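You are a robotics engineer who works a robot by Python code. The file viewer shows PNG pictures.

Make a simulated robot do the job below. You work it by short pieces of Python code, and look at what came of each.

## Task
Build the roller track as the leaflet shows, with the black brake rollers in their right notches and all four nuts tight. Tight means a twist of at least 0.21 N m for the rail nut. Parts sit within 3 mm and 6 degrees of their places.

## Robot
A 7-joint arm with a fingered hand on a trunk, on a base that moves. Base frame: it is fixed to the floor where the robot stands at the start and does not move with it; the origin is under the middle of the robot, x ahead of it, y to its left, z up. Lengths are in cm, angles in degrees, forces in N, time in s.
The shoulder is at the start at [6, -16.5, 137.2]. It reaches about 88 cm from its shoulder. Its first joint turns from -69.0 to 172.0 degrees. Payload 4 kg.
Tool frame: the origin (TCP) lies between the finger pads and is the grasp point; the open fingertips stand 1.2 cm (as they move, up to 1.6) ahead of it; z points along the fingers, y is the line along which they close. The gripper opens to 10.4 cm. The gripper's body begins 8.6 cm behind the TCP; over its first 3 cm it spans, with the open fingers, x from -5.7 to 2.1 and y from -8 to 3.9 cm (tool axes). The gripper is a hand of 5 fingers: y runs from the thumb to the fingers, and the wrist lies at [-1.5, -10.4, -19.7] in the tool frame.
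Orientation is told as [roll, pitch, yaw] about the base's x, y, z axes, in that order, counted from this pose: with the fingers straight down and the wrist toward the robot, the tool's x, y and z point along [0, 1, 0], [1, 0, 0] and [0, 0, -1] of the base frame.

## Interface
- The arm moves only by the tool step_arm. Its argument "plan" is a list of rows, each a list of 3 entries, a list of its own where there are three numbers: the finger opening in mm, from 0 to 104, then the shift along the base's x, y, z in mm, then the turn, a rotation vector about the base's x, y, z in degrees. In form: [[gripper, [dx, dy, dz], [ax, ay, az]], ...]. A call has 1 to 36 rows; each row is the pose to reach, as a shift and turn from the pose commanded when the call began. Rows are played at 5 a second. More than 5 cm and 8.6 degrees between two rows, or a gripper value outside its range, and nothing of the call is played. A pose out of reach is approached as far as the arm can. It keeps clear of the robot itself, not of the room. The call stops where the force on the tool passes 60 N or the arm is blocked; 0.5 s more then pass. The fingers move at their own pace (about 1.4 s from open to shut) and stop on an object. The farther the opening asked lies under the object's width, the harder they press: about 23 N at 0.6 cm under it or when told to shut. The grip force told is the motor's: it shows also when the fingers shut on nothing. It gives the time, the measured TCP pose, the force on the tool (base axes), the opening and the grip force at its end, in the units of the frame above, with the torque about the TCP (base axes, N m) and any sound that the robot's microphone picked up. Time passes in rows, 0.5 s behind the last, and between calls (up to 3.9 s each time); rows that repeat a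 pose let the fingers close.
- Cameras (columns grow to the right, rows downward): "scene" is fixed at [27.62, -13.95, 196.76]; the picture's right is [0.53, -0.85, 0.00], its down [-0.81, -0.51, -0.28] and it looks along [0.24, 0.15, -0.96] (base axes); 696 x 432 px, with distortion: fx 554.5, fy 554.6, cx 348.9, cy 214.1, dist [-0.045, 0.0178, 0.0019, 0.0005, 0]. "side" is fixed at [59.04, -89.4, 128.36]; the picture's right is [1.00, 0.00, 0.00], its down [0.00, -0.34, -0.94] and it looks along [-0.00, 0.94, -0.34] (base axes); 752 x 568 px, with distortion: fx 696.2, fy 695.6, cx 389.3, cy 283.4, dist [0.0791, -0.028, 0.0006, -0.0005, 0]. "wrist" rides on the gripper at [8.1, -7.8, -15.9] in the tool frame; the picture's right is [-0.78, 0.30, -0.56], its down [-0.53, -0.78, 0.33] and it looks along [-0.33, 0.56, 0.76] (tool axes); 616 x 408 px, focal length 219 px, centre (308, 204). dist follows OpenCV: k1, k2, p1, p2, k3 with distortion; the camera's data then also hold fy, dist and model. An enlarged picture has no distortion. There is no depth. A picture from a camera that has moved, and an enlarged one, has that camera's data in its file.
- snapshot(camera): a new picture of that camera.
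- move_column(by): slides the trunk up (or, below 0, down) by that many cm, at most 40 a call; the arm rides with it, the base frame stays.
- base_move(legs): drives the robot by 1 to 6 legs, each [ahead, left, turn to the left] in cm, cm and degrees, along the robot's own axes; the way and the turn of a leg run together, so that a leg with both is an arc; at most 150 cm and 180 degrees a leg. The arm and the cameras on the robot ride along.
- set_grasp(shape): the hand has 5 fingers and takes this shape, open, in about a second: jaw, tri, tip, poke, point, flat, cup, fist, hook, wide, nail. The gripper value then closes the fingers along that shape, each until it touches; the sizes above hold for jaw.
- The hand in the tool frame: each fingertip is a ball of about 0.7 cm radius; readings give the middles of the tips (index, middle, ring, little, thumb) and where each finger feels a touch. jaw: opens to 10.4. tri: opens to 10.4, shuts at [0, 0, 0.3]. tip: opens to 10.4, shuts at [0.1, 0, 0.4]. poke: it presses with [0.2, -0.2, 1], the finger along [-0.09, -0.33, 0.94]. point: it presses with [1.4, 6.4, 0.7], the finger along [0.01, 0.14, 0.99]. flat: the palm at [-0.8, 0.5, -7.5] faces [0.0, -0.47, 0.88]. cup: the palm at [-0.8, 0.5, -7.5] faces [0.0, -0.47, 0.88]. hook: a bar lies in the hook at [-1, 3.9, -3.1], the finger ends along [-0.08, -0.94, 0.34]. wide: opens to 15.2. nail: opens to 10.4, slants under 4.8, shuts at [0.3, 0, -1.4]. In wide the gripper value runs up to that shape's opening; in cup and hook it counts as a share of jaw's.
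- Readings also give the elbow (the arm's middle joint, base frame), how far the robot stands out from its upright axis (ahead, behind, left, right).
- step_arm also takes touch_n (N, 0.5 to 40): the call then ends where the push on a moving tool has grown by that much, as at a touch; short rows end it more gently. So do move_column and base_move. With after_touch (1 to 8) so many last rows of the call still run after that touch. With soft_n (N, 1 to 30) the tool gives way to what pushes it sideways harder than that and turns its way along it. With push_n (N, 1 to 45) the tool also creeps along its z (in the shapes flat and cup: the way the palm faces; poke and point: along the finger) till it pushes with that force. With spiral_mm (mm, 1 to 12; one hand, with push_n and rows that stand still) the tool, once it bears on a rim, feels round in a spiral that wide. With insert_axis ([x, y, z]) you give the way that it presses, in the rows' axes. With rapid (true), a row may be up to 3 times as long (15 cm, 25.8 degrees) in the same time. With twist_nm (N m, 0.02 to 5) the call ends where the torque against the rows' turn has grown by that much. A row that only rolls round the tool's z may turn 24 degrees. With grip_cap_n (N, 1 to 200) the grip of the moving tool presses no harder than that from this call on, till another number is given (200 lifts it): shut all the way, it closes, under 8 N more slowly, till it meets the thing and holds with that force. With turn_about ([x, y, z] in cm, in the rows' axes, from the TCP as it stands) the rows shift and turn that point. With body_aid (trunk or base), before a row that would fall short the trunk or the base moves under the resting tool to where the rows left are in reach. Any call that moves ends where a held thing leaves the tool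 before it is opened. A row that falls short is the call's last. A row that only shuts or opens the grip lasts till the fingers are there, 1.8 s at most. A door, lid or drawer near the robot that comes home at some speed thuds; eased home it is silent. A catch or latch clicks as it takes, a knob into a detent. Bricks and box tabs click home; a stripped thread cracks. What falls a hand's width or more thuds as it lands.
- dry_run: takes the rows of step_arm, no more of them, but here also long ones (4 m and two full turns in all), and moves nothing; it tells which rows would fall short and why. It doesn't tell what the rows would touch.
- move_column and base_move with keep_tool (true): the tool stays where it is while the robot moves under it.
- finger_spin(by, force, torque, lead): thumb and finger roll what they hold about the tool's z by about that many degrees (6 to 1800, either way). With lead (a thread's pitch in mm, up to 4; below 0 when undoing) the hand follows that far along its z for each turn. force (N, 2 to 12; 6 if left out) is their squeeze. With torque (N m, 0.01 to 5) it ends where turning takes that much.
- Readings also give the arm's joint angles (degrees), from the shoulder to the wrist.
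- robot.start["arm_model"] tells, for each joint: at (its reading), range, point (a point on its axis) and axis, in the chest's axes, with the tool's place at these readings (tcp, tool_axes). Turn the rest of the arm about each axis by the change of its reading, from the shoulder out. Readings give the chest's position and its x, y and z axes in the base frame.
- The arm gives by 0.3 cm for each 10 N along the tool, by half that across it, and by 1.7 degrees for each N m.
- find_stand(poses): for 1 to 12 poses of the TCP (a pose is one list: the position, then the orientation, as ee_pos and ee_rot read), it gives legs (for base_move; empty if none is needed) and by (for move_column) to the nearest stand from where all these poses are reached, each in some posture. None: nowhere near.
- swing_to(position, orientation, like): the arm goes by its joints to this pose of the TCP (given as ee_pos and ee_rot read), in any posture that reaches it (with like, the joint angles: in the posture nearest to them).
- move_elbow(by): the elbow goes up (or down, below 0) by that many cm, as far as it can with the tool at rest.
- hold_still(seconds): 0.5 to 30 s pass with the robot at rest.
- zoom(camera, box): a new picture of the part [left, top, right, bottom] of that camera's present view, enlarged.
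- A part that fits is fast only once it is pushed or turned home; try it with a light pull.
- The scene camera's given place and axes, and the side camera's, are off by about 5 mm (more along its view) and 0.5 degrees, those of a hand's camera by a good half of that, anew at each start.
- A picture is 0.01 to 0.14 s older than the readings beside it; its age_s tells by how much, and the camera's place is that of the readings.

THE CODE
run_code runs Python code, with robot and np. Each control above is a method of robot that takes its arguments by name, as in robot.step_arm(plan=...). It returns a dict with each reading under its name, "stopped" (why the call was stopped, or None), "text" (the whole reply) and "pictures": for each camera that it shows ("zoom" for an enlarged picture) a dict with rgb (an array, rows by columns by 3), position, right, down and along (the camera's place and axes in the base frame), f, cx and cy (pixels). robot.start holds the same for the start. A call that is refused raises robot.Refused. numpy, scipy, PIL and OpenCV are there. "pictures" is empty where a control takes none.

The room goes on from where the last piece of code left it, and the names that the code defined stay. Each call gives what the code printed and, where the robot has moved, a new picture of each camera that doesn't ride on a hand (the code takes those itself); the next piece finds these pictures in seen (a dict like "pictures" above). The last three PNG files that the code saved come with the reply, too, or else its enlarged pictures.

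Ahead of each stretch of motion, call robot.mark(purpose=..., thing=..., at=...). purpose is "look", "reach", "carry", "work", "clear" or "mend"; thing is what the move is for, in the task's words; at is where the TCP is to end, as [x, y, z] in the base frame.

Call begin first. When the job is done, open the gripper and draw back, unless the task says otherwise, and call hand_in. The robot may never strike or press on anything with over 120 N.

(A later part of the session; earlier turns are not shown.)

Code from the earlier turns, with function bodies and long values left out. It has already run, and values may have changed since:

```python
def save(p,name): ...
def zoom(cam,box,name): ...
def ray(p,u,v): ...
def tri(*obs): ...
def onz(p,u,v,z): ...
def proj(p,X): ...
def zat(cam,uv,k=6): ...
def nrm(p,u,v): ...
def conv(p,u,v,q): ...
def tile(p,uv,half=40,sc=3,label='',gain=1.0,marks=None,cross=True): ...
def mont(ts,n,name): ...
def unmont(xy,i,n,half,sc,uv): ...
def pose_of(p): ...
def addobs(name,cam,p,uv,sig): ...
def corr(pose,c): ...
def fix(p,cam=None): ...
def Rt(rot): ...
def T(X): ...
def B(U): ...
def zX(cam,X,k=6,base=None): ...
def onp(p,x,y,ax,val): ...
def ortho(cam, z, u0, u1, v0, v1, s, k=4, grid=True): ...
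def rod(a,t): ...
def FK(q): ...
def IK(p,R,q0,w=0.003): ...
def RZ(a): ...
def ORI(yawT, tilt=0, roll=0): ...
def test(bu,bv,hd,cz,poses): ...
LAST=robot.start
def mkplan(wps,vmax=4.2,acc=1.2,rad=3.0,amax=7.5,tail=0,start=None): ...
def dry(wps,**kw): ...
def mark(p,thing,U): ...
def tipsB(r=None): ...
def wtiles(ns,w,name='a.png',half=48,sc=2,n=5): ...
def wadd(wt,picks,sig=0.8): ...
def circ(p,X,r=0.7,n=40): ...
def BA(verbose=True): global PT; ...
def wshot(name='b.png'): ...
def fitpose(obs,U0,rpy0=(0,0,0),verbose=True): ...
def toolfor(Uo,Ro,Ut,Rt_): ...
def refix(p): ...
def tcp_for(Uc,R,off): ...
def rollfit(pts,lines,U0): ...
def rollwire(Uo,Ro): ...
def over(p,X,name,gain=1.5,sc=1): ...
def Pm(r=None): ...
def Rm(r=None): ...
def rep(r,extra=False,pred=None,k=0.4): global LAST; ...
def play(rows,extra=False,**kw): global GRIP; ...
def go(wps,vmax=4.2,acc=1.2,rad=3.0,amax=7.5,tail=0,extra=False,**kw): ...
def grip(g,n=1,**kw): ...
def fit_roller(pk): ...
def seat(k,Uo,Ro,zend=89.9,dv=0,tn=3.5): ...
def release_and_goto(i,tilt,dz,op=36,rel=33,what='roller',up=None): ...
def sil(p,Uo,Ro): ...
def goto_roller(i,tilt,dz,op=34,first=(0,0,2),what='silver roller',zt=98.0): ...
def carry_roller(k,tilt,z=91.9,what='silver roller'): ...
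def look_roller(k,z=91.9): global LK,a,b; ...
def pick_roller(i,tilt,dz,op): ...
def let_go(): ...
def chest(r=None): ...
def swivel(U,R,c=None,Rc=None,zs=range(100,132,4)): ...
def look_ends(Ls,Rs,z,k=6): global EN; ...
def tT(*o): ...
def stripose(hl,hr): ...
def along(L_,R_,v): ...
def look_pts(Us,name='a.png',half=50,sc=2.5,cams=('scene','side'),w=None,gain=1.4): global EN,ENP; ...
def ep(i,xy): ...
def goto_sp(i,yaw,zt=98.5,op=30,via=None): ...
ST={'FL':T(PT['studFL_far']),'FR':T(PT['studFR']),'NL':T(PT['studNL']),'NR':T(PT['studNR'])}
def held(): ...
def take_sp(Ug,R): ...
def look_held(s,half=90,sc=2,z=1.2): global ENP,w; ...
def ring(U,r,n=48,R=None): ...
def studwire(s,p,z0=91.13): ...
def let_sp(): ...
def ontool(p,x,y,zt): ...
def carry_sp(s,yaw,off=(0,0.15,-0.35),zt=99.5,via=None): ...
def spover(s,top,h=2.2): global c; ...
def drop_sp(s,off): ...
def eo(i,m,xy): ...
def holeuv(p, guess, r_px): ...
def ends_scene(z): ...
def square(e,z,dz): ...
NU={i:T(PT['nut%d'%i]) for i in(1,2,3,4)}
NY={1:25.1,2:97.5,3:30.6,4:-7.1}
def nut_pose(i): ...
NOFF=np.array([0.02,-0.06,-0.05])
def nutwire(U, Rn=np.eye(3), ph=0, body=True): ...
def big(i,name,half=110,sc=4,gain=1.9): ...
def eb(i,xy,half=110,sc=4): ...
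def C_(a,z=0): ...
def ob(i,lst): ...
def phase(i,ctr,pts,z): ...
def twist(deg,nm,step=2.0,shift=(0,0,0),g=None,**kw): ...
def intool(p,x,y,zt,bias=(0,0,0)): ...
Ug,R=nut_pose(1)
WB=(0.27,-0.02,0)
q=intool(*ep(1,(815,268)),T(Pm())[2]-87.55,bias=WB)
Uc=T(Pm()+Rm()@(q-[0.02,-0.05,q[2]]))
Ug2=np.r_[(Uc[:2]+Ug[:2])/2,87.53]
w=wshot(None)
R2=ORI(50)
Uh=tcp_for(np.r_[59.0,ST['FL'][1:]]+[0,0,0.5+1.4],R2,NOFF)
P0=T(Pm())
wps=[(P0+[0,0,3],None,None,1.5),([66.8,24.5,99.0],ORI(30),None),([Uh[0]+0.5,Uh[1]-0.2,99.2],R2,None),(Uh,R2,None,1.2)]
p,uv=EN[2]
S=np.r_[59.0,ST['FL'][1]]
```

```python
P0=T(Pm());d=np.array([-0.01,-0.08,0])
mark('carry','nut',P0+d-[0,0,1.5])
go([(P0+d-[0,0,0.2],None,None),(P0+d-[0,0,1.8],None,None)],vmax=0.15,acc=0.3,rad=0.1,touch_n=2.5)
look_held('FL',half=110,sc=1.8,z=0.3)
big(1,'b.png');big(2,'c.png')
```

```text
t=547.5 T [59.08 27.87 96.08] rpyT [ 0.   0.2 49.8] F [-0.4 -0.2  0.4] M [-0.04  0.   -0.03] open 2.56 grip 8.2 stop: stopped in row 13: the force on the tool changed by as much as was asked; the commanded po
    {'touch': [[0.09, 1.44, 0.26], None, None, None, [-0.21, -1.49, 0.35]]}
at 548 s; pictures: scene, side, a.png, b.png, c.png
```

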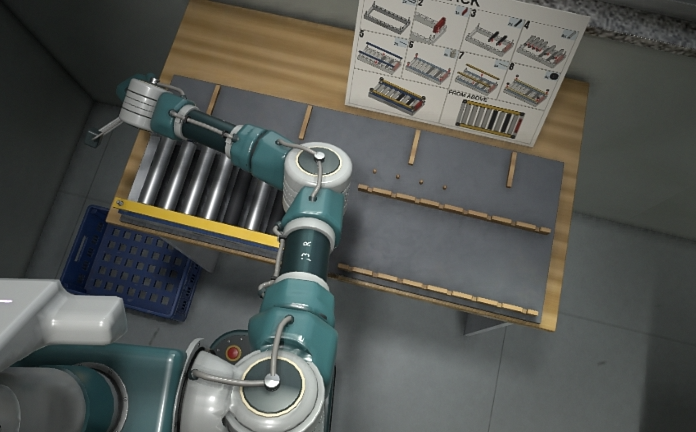

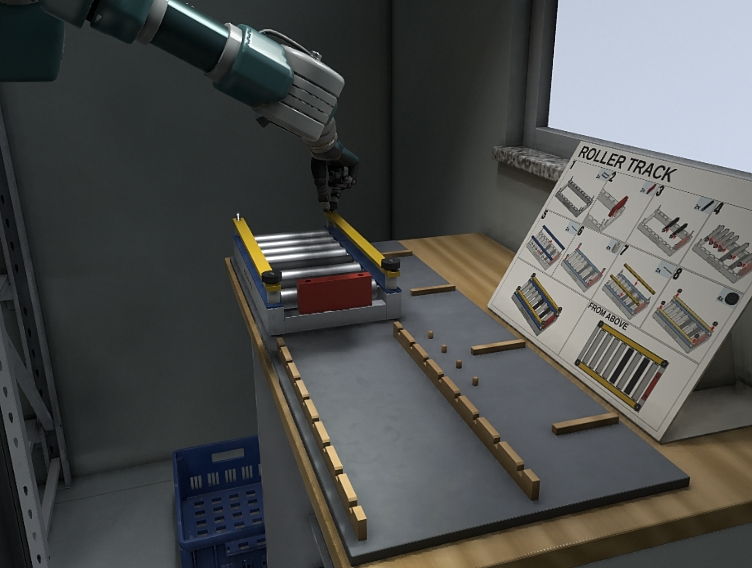

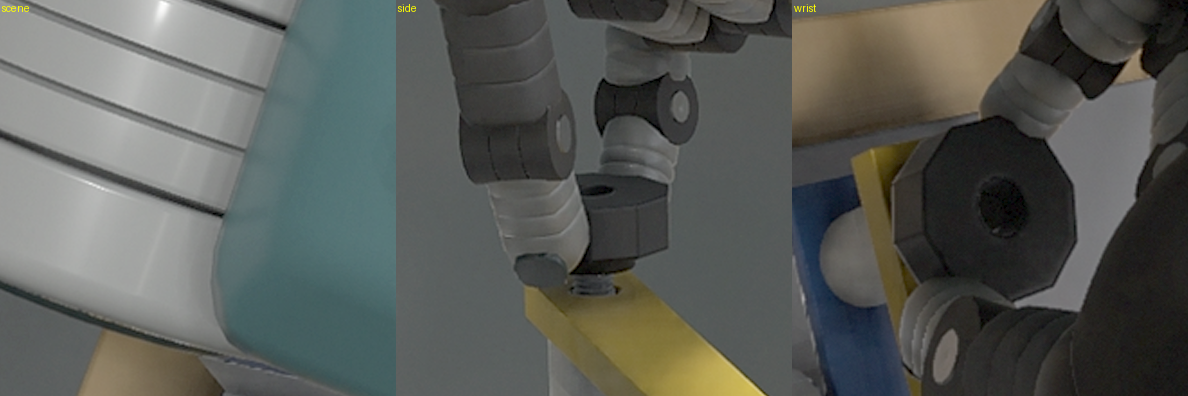

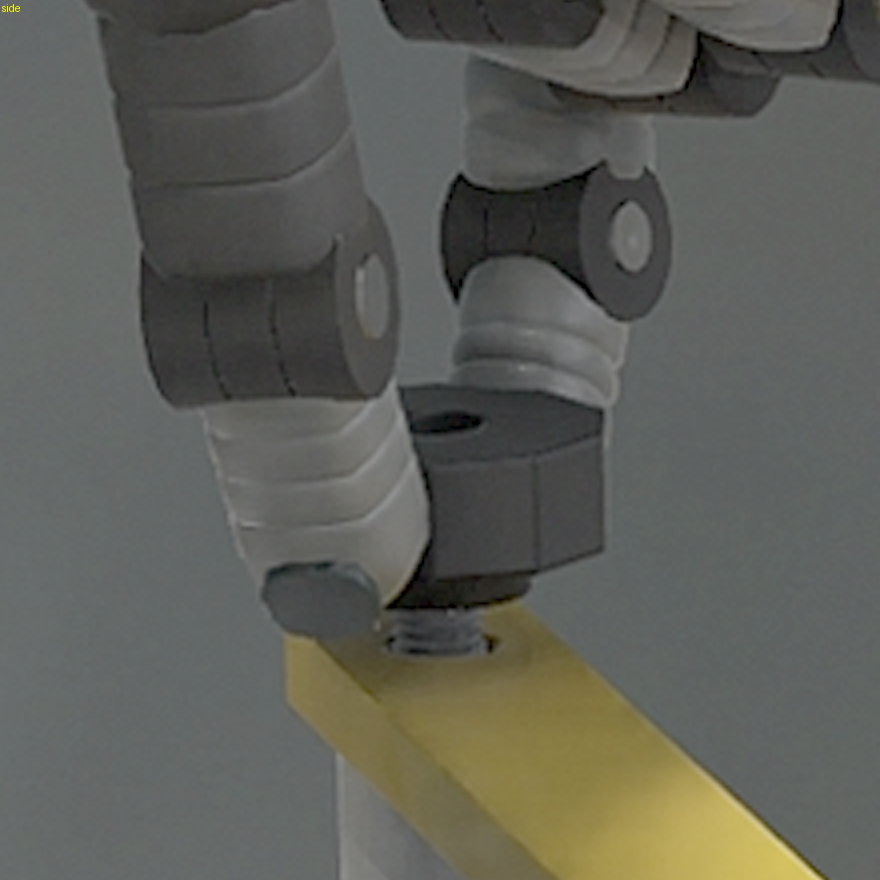

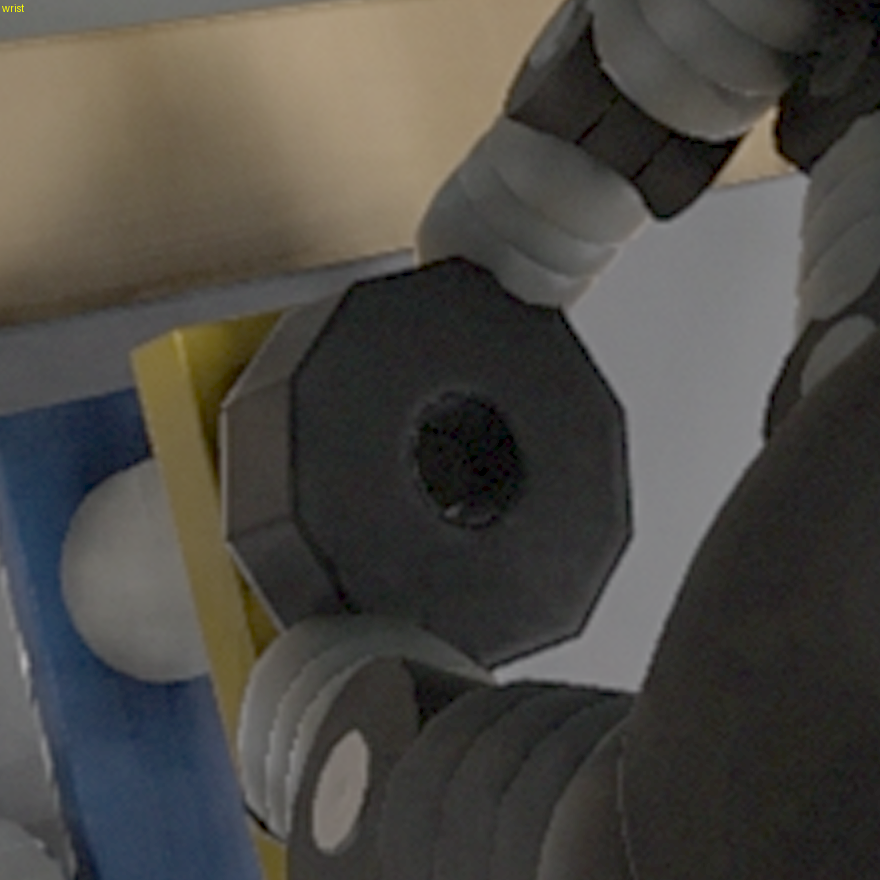

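```python
print(onp(*eb(1,(433,421)),1,27.75))
mark('work','nut',T(Pm())-[0,0,0.5])
r=robot.finger_spin(by=1500,force=7,torque=0.08,lead=1.5)
rep(r,True)
look_held('FL',half=110,sc=1.8,z=0.3)
big(1,'b.png');big(2,'c.png')
```

```text
[58.99 27.75 96.05]
t=606.8 T [59.06 27.83 95.41] rpyT [ 0.   0.2 49.8] F [-0.   0.2 -0.6] M [-0.01 -0.01  0.02] open 3.68 grip 0.2 stop: the twist at the wrist rose to the torque asked for
    {'fingers rolled': 1174.0, 'strokes': 30}
clock: 606.8
ee_pos: [46.8, 45.53, 95.41]
ee_rot: [0.0, 0.2, 68.8]
wrist_force: [-0.1, 0.2, -0.6]
moment: [-0.01, -0.01, 0.02]
opening: 3.68
finger_force: 0.2
shape: tip
fingertips: [[0.07, 2.24, 0.27], [-0.78, -0.38, -5.06], [-2.55, -0.57, -5.93], [-3.73, -0.64, -6.53], [-0.09, -2.52, 0.28]]
joint angles: [60.7, 3.7, -86.4, 72.6, 40.0, -51.6, 37.2]
elbow: [46.26, 3.52, 120.4]
trunk travel left (down, up): [-86.3, 4.7]
robot x, y, heading: [6.81, 1.95, 27.6]
stands out: [61.4, 24.0, 24.5, 24.0]
chest position: [7.35, 1.94, 136.91]
chest axes: [[0.8864, 0.4629, -0.003], [-0.4629, 0.8864, 0.0006], [0.0029, 0.0008, 1.0]]
fingers rolled: 1174.0
strokes: 30
stopped: the twist at the wrist rose to the torque asked for
at 607 s; pictures: scene, side, a.png, b.png, c.png
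```

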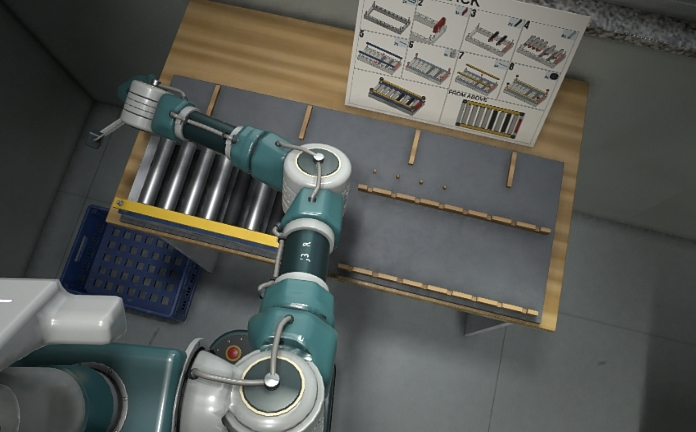

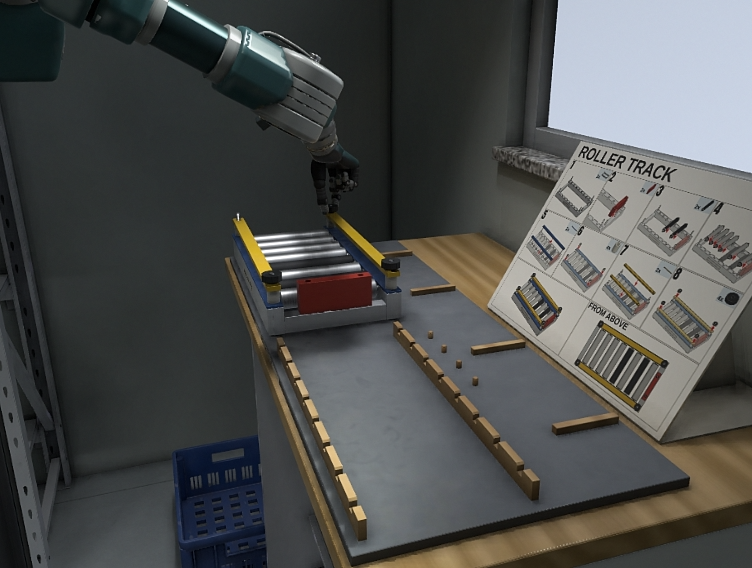

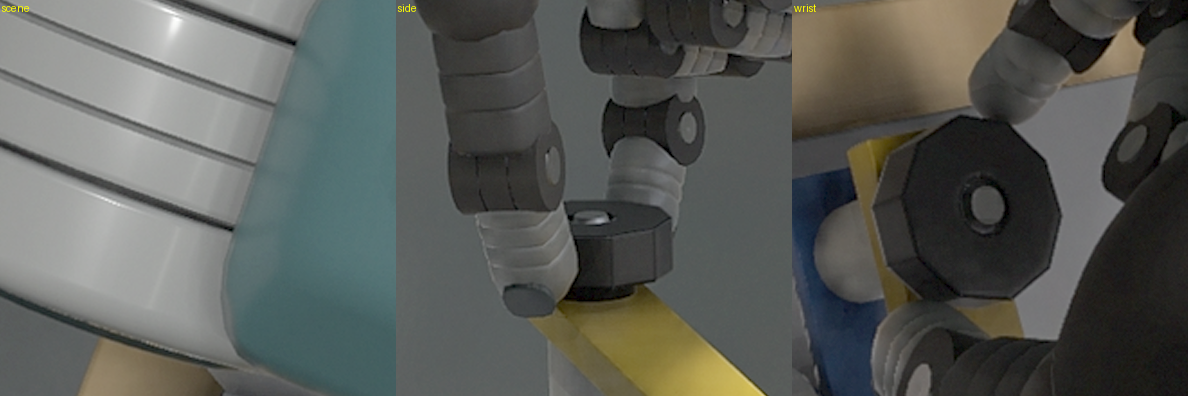

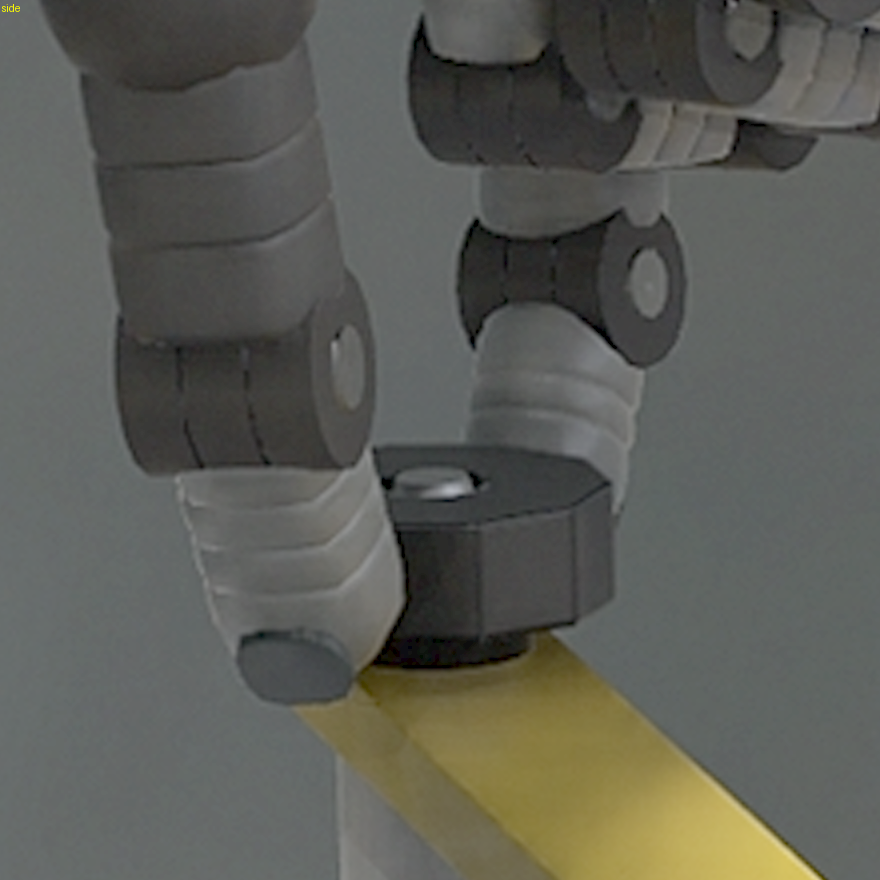

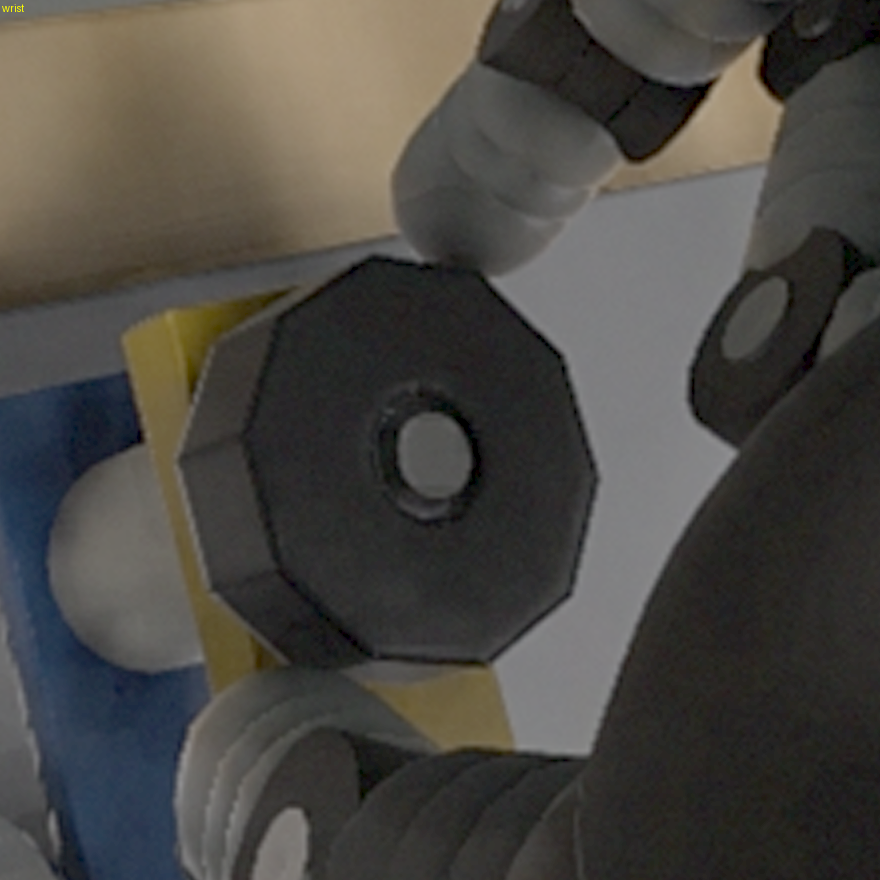

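```python
print(onp(*eb(1,(433,484)),1,27.75))
ph=phase(2,(427,454),[(478,271),(371,256),(277,317),(245,437),(279,569),(376,655),(488,662),(572,594),(598,478),(563,355)],95.53)
print('in tool',intool(*eb(2,(427,454)),T(Pm())[2]-95.53,bias=WB), T(Pm()))
print(Rm().T@(B([58.99,27.75,95.53])-Pm()))
print(robot.dry_run(plan=[[15,[0,0,0],[0,0,-a]] for a in range(10,81,10)])['text'])
```

```text
[58.97 27.75 95.52]
centre [59.15 27.7  95.53] angles [  53.6   90.3  127.8  163.3 -161.  -125.   -89.1  -54.   -19.    17.5] corner phase 18.442398690732567 flat phase 0.442398690732567
in tool [-0.04 -0.15 -0.12] [59.06 27.83 95.41]
[ 0.   -0.11 -0.12]
every row is in reach
fingertips at the last pose, as now bent (base frame): [[49.0, 45.2, 95.1], [46.4, 44.8, 100.5], [45.8, 43.2, 101.3], [45.4, 42.0, 101.9], [44.3, 45.9, 95.2]]
at 607 s; pictures: scene, side
```

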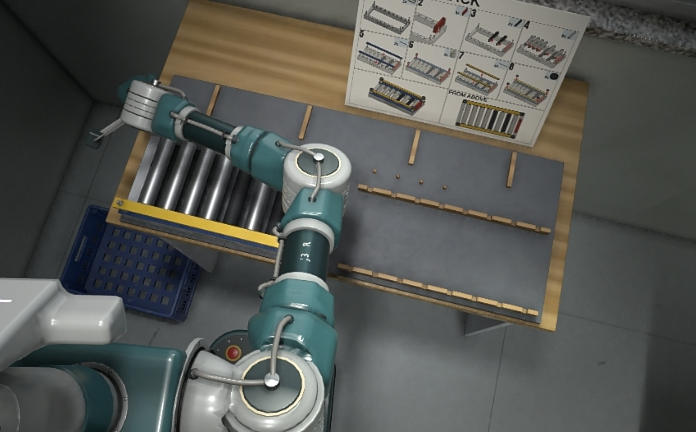

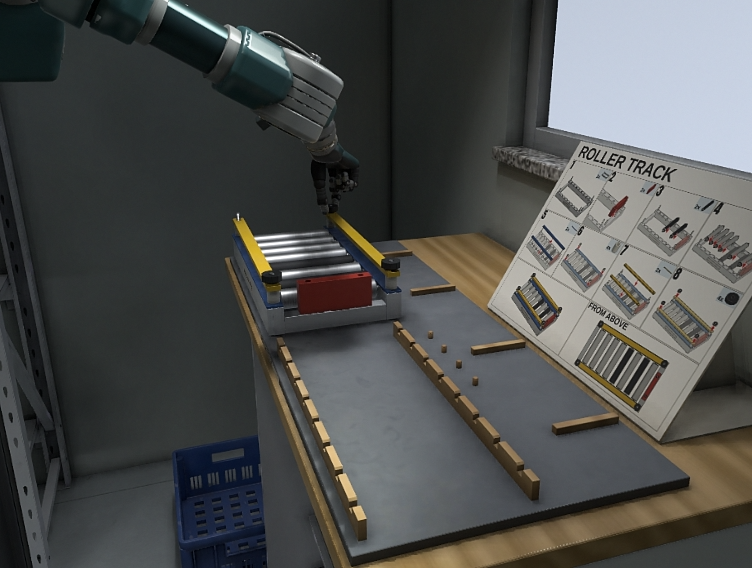

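```python
GRIP=34.
P0=T(Pm());Ut=P0+np.array([-0.02,-0.06,0.0])
mark('work','nut',Ut)
go([(Ut,ORI(37.5),34)],vmax=2,acc=1.5)
grip(15,1,grip_cap_n=24)
print(LAST['fingertips'])
twist(63,0.3,step=3)
print(LAST['text'])
look_held('FL',half=110,sc=1.8,z=0.3)
big(1,'b.png');big(2,'c.png')
```

```text
t=607.8 T [59.01 27.81 95.37] rpyT [-0.1 -0.5 37.6] F [0.6 1.6 0.2] M [-0.02 -0.03 -0.01] open 3.5 grip 0.0 stop: 
t=609.1 T [59.08 27.86 95.44] rpyT [-0.3 -0.6 37.7] F [ 0.7 -0.1  0.2] M [-0.02 -0.02 -0.02] open 2.1 grip 23.1 stop: 
    {'touch': [[0.08, 1.37, 0.4], None, None, None, [0.02, -1.47, 0.14]]}
[[0.02, 1.74, 0.47], [-0.78, -0.22, -5.2], [-2.4, -0.72, -6.1], [-3.55, -0.73, -6.73], [0.05, -1.87, 0.21]]
t=613.0 T [59.16 27.64 95.42] rpyT [ 0.1 -0.2  9.3] F [ 1.6 -1.4 -0.3] M [ 0.02 -0.02  0.29] open 2.03 grip 21.5 stop: stopped in row 11: the torque grew by the amount asked; the commanded pose is now the meas
    {'touch': [[0.14, 1.34, 0.44], None, None, None, [0.19, -1.4, 0.34]]}
clock: 613.0
ee_pos: [46.95, 45.38, 95.42]
ee_rot: [0.1, -0.2, 28.3]
wrist_force: [2.0, -0.8, -0.3]
moment: [0.02, -0.01, 0.29]
opening: 2.03
finger_force: 21.5
shape: tip
fingertips: [[0.08, 1.68, 0.49], [-0.82, -0.21, -5.87], [-2.59, -0.41, -6.55], [-3.68, -0.61, -6.94], [0.07, -1.85, 0.35]]
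touch: [[0.14, 1.34, 0.44], -, -, -, [0.19, -1.4, 0.34]]
joint angles: [57.7, -4.8, -85.4, 69.8, 20.5, -76.6, 79.8]
elbow: [43.25, 7.27, 118.79]
joints allow a turn about the tool's z of: [40.0, -110.0]
trunk travel left (down, up): [-86.2, 4.8]
robot x, y, heading: [6.81, 1.95, 27.6]
stands out: [59.9, 24.0, 24.0, 24.0]
chest position: [7.37, 2.02, 136.52]
chest axes: [[0.8864, 0.463, -0.0031], [-0.463, 0.8864, 0.0006], [0.003, 0.0009, 1.0]]
stopped in row 11: the torque grew by the amount asked; the commanded pose is now the measured one
at 613 s; pictures: scene, side, a.png, b.png, c.png
```

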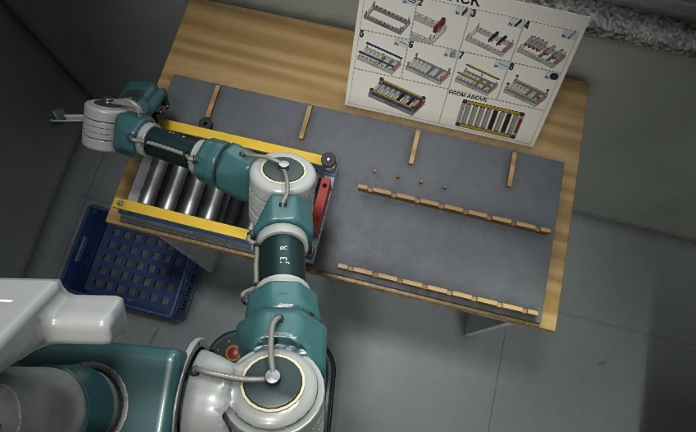

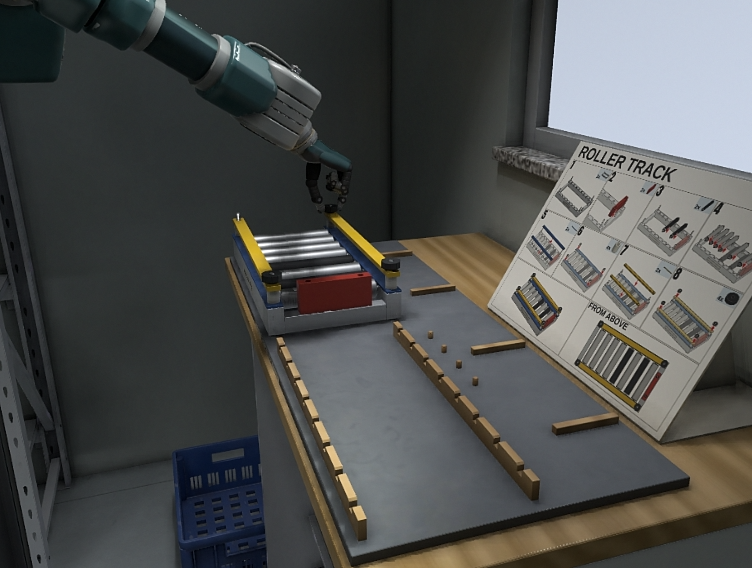

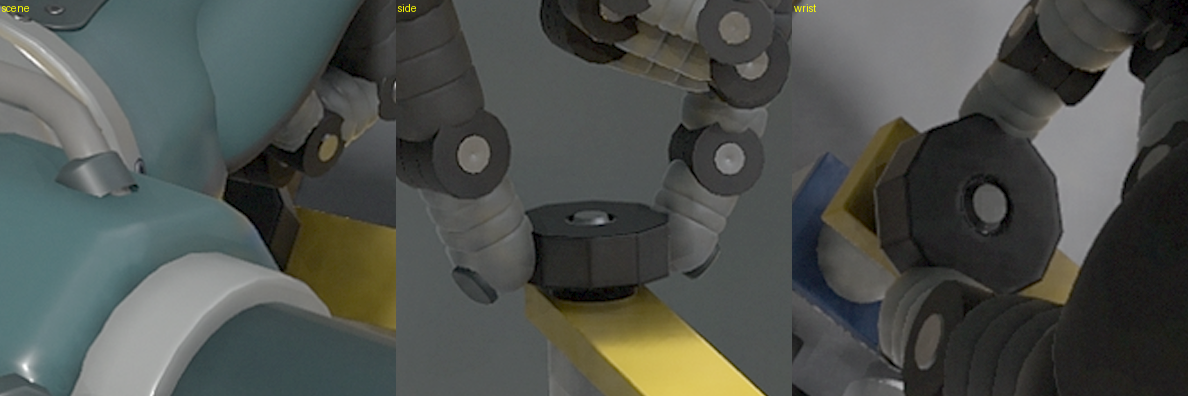

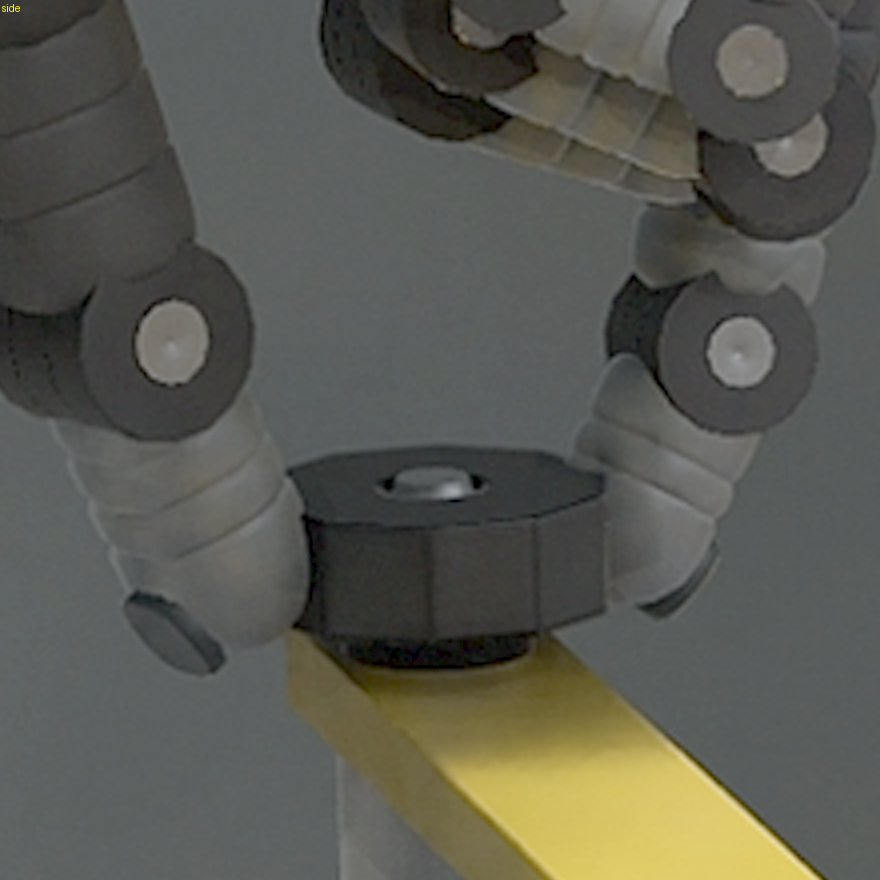

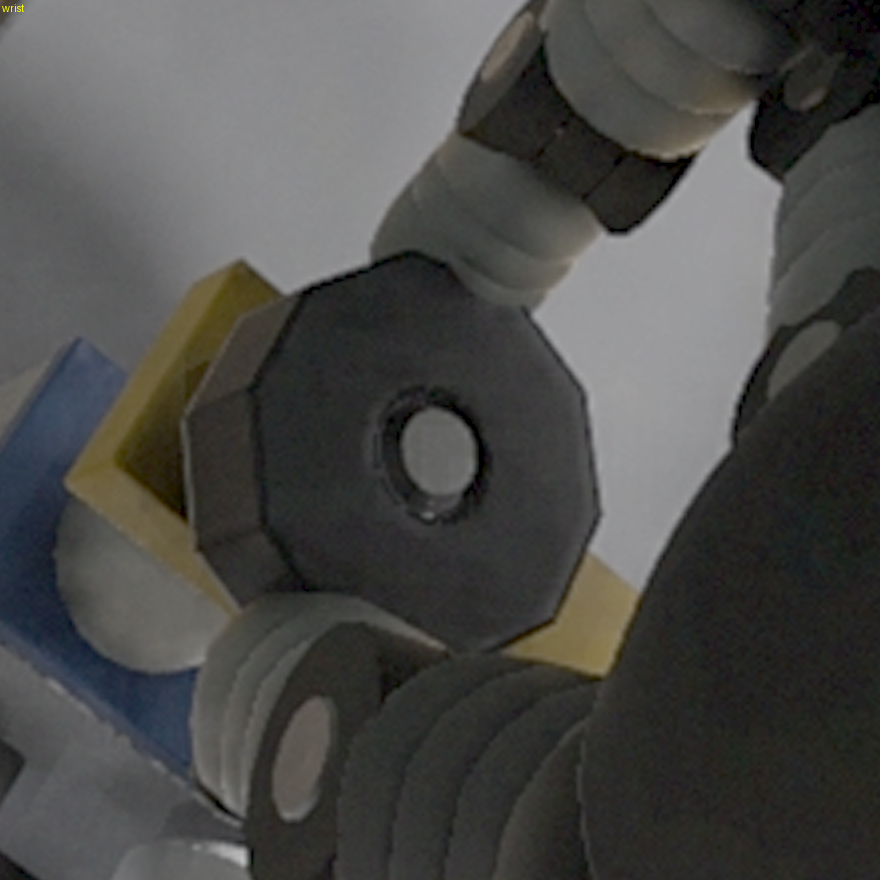

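```python
NY[2]=93
Ug,R=nut_pose(2);Ug[2]=87.53;print(Ug)
P0=T(Pm())
wps=[(P0+[0,0,2.2],None,40,1.0),([60.5,25.5,99.5],ORI(40),40),([Ug[0]+0.3,Ug[1]+0.3,98.0],R,40),(Ug+[0.15,0,5],R,40,2.2),(Ug+[0,0,1.7],R,40,1.2)]
dry(wps,vmax=4.2)
mark('clear','nut',P0+[0,0,2.2])
grip(38,1)
P0=T(Pm());wps[0]=(P0+[0,0,2.2],None,40,1.0)
mark('reach','nut',Ug)
go(wps,vmax=4.2)
w=wshot('b.png')
look_pts([NU[2]],half=90,sc=2,cams=('side','wrist'),w=w)
ENP=(2,90,3)
mont([tile(p,uv,90,3,p['cam'],1.9,cross=True) for p,uv in EN],2,'a.png')
save(zX('side',B(NU[2]+[0,0,6]),5),'c.png')
```

```text
[63.56 19.44 87.53]
21 every row is in reach
fingertips at the last pose, as now bent (base frame): [[53.0, 40.6, 88.8], [54.5, 39.2, 95.0], [56.3, 39.7, 95.7], [57.4, 39.9, 96.2], [54.3, 37.3, 88.9]]
t=614.5 T [59.13 27.69 95.48] rpyT [ 0.  -0.2  8.8] F [ 0.4 -0.2 -0.4] M [-0.01 -0.01 -0.01] open 3.79 grip 0.1 stop: 
t=619.1 T [63.45 19.59 89.21] rpyT [-0.1 -0.2 92.9] F [0.3 0.1 0.3] M [-0.    0.02 -0.02] open 3.97 grip 0.0 stop:
at 619 s; pictures: scene, side, b.png, a.png, c.png
```

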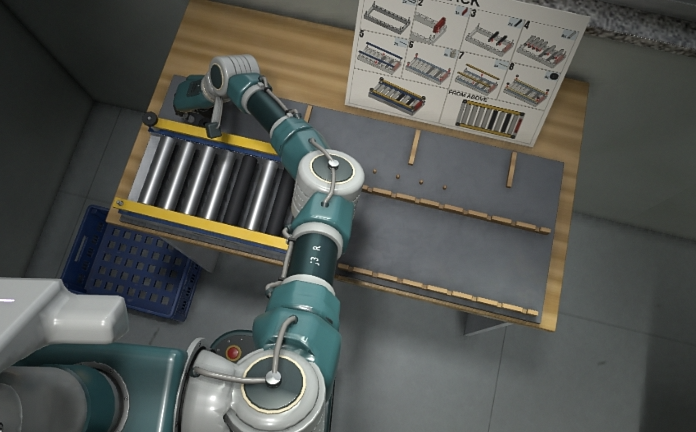

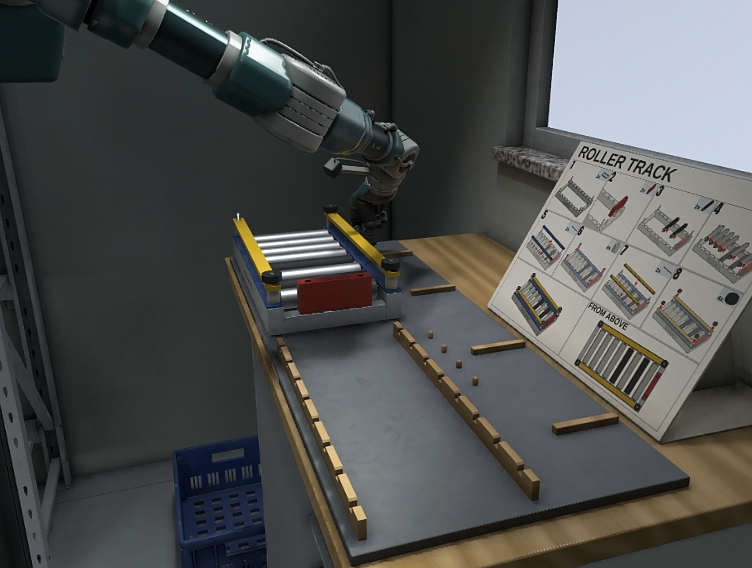

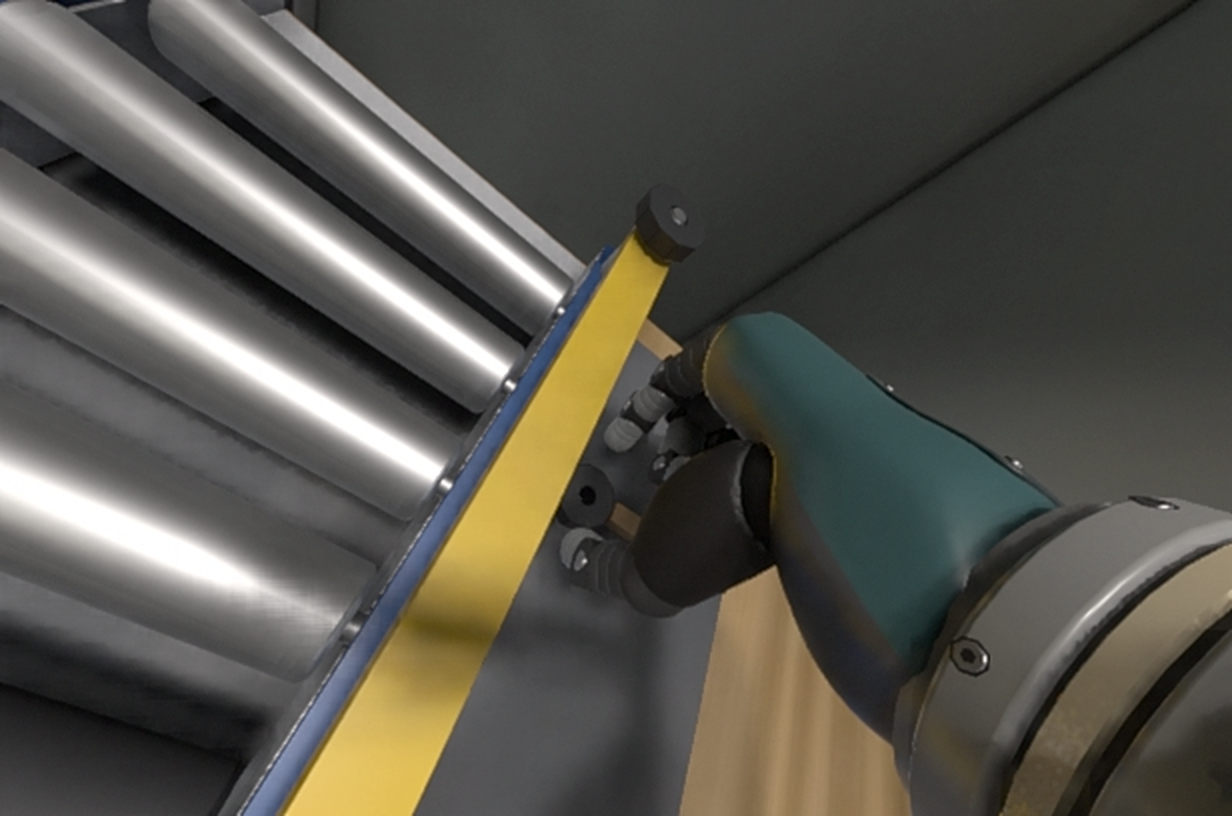

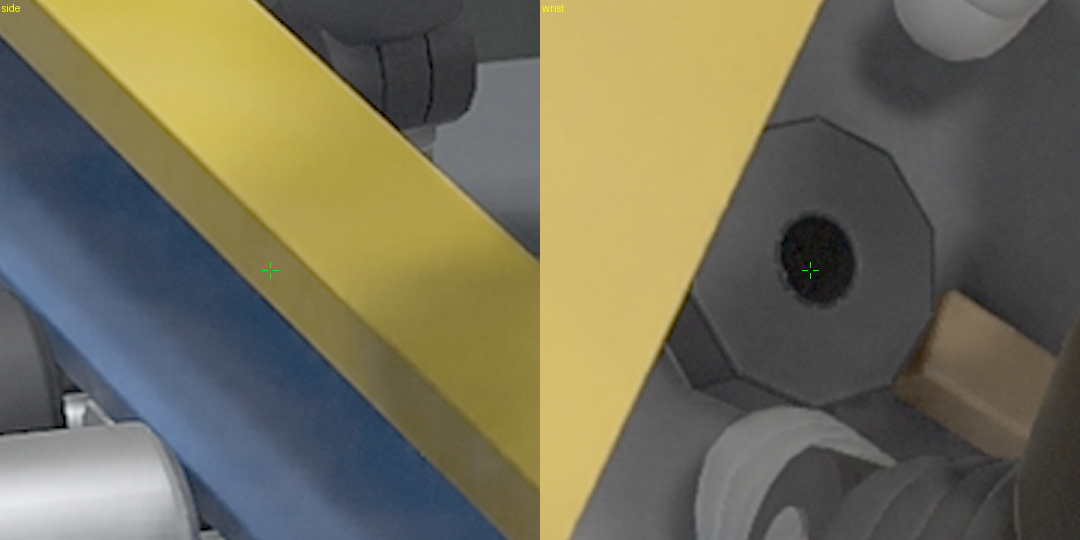

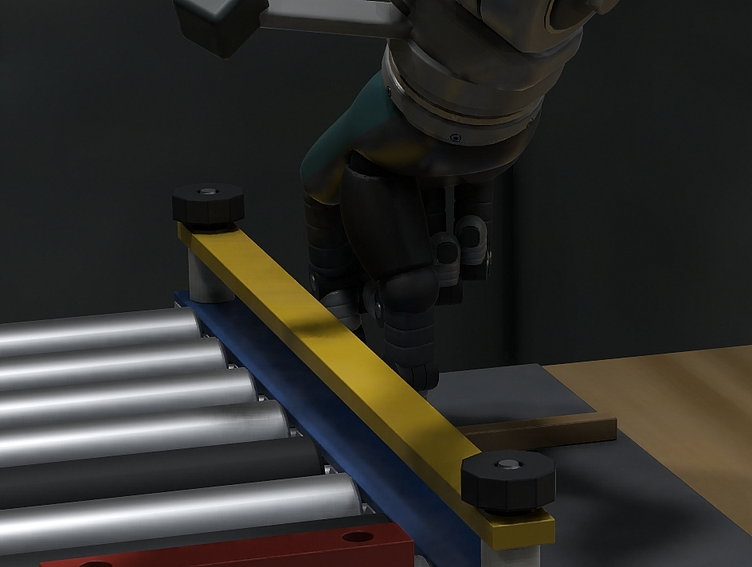

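```python
q=intool(*ep(1,(818,260)),T(Pm())[2]-87.55,bias=WB);print(q)
Uc=T(Pm()+Rm()@(q-[0.02,-0.05,q[2]]));print('by wrist',Uc,'by fixed',Ug,'now',T(Pm()))
Ug2=np.r_[(Uc[:2]+Ug[:2])/2,87.53];print(Ug2)
go([(Ug2,R,None)],vmax=0.8,acc=0.5,touch_n=4,grip_cap_n=8)
if not LAST['stopped']:
    grip(20,1,grip_cap_n=8)
print(LAST['fingertips'])
w=wshot(None)
look_pts([NU[2]],half=90,sc=2,cams=('scene','wrist'),w=w)
ENP=(2,90,3)
mont([tile(p,uv,90,3,p['cam'],1.9,cross=True) for p,uv in EN],2,'a.png')
for yw in (60,75,90):
    R2=ORI(yw);Uh=tcp_for(ST['NL']+[0,0,0.5+1.4],R2,NOFF);P0=T(Pm())
    wps=[(P0+[0,0,3],None,None,1.5),([63.7,19.5,99.3],None,None),([Uh[0]+1.5,Uh[1]-0.5,99.5],R2,None),(Uh,R2,None,1.2),(Uh-[0,0,2],R2,None),(Uh-[0,0,2],ORI(yw-60),None)]
    print(yw);dry(wps)
```

```text
[-0.08 -0.18  1.67]
by wrist [63.62 19.37 89.22] by fixed [63.56 19.44 87.53] now [63.52 19.5  89.22]
[63.59 19.4  87.53]
t=620.2 T [63.51 19.4  87.66] rpyT [-0.1 -0.1 92.9] F [-0.1 -0.2  0.6] M [ 0.03  0.01 -0.03] open 3.97 grip 0.1 stop: 
t=621.5 T [63.69 19.36 87.46] rpyT [-0.2 -0.1 92.9] F [0.1 0.  0.2] M [ 0.    0.   -0.02] open 2.71 grip 8.0 stop: 
    {'touch': [[0.01, 1.48, 0.39], None, None, None, [0.28, -1.39, 0.16]]}
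[[0.13, 1.86, 0.41], [-0.78, -0.31, -5.26], [-2.42, -0.71, -5.95], [-3.63, -0.72, -6.72], [0.12, -2.01, 0.23]]
60
25 every row is in reach
fingertips at the last pose, as now bent (base frame): [[31.5, 40.3, 95.0], [29.7, 38.7, 100.6], [29.9, 37.0, 101.4], [30.2, 36.0, 102.1], [27.8, 39.0, 95.2]]
75
25 every row is in reach
fingertips at the last pose, as now bent (base frame): [[31.2, 40.8, 95.0], [29.9, 38.8, 100.6], [30.5, 37.1, 101.4], [31.2, 36.2, 102.1], [28.0, 38.6, 95.2]]
90
25 every row is in reach
fingertips at the last pose, as now bent (base frame): [[30.9, 41.1, 95.0], [30.1, 38.9, 100.6], [31.1, 37.4, 101.4], [32.0, 36.7, 102.1], [28.3, 38.2, 95.2]]
at 622 s; pictures: scene, side, a.png
```

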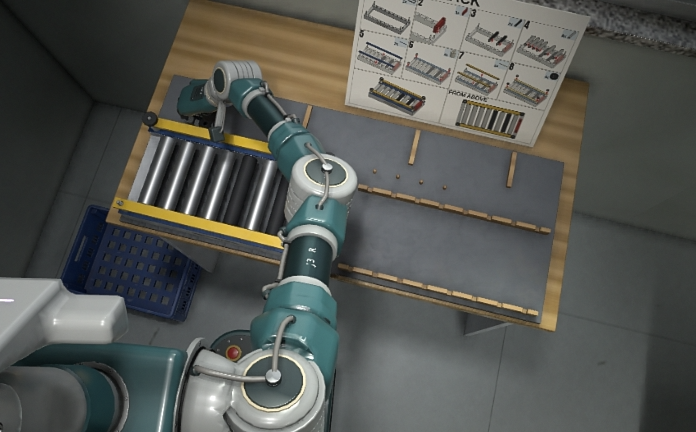

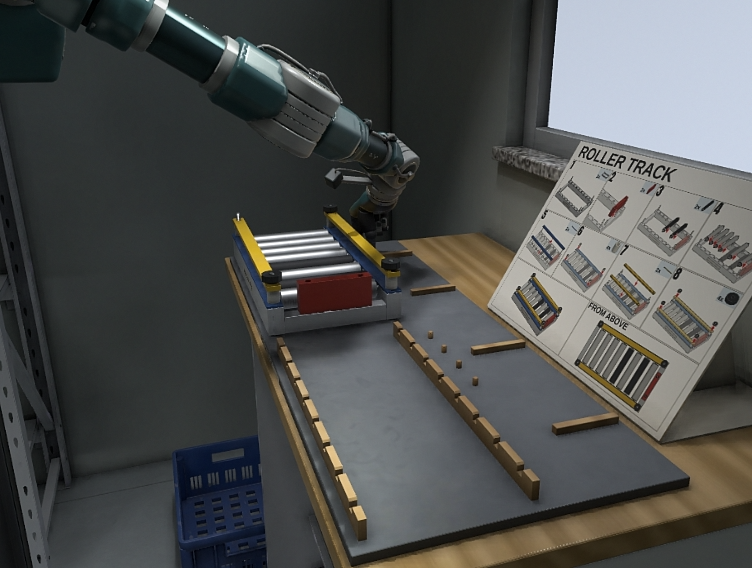

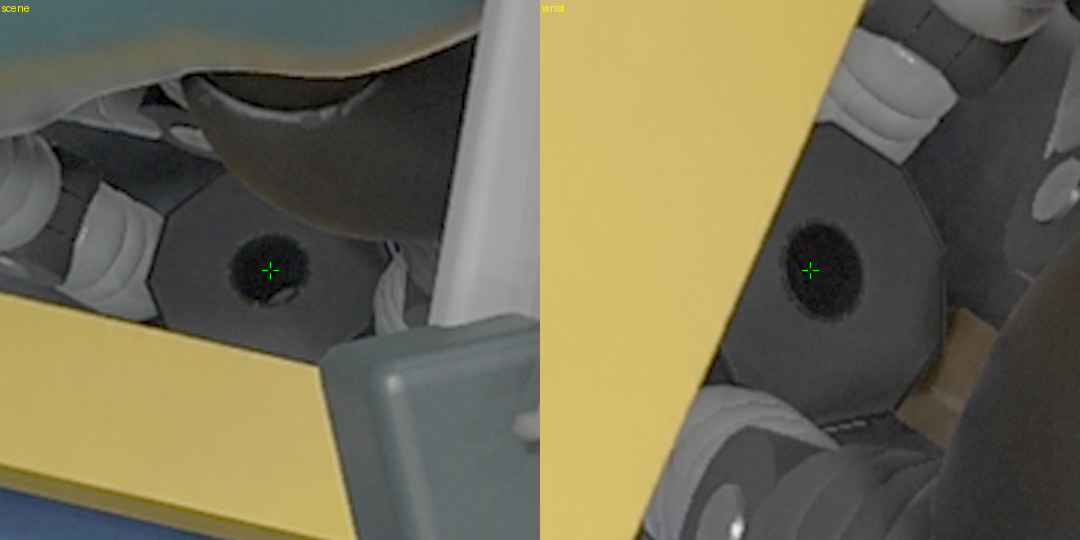

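```python
print(intool(*ep(1,(824,271)),T(Pm())[2]-87.55,bias=WB),T(Pm()))
R2=ORI(60);Uh=tcp_for(ST['NL']+[0,0,0.5+1.4],R2,NOFF);P0=T(Pm())
wps=[(P0+[-0.05,0,3],None,None,1.2),([63.6,19.5,99.8],None,None),([Uh[0]+1.5,Uh[1]-0.5,99.6],R2,None),(Uh,R2,None,1.2)]
mark('carry','nut',Uh)
go(wps,vmax=3.6)
print(held(),LAST['touch'])
look_held('NL',half=110,sc=1.8,z=0.8)
big(1,'b.png');big(2,'c.png')
```

```text
[-0.11  0.08 -0.02] [63.61 19.38 87.53]
t=625.2 T [40.86 27.83 97.51] rpyT [ 0.2  0.1 60.3] F [-0.1  0.6  0.2] M [-0.    0.05  0.02] open 2.49 grip 7.8 stop: 
    {'touch': [[-0.01, 1.42, 0.39], None, None, None, [0.3, -1.36, 0.29]]}
True [[-0.01, 1.42, 0.39], None, None, None, [0.3, -1.36, 0.29]]
at 625 s; pictures: scene, side, a.png, b.png, c.png
```

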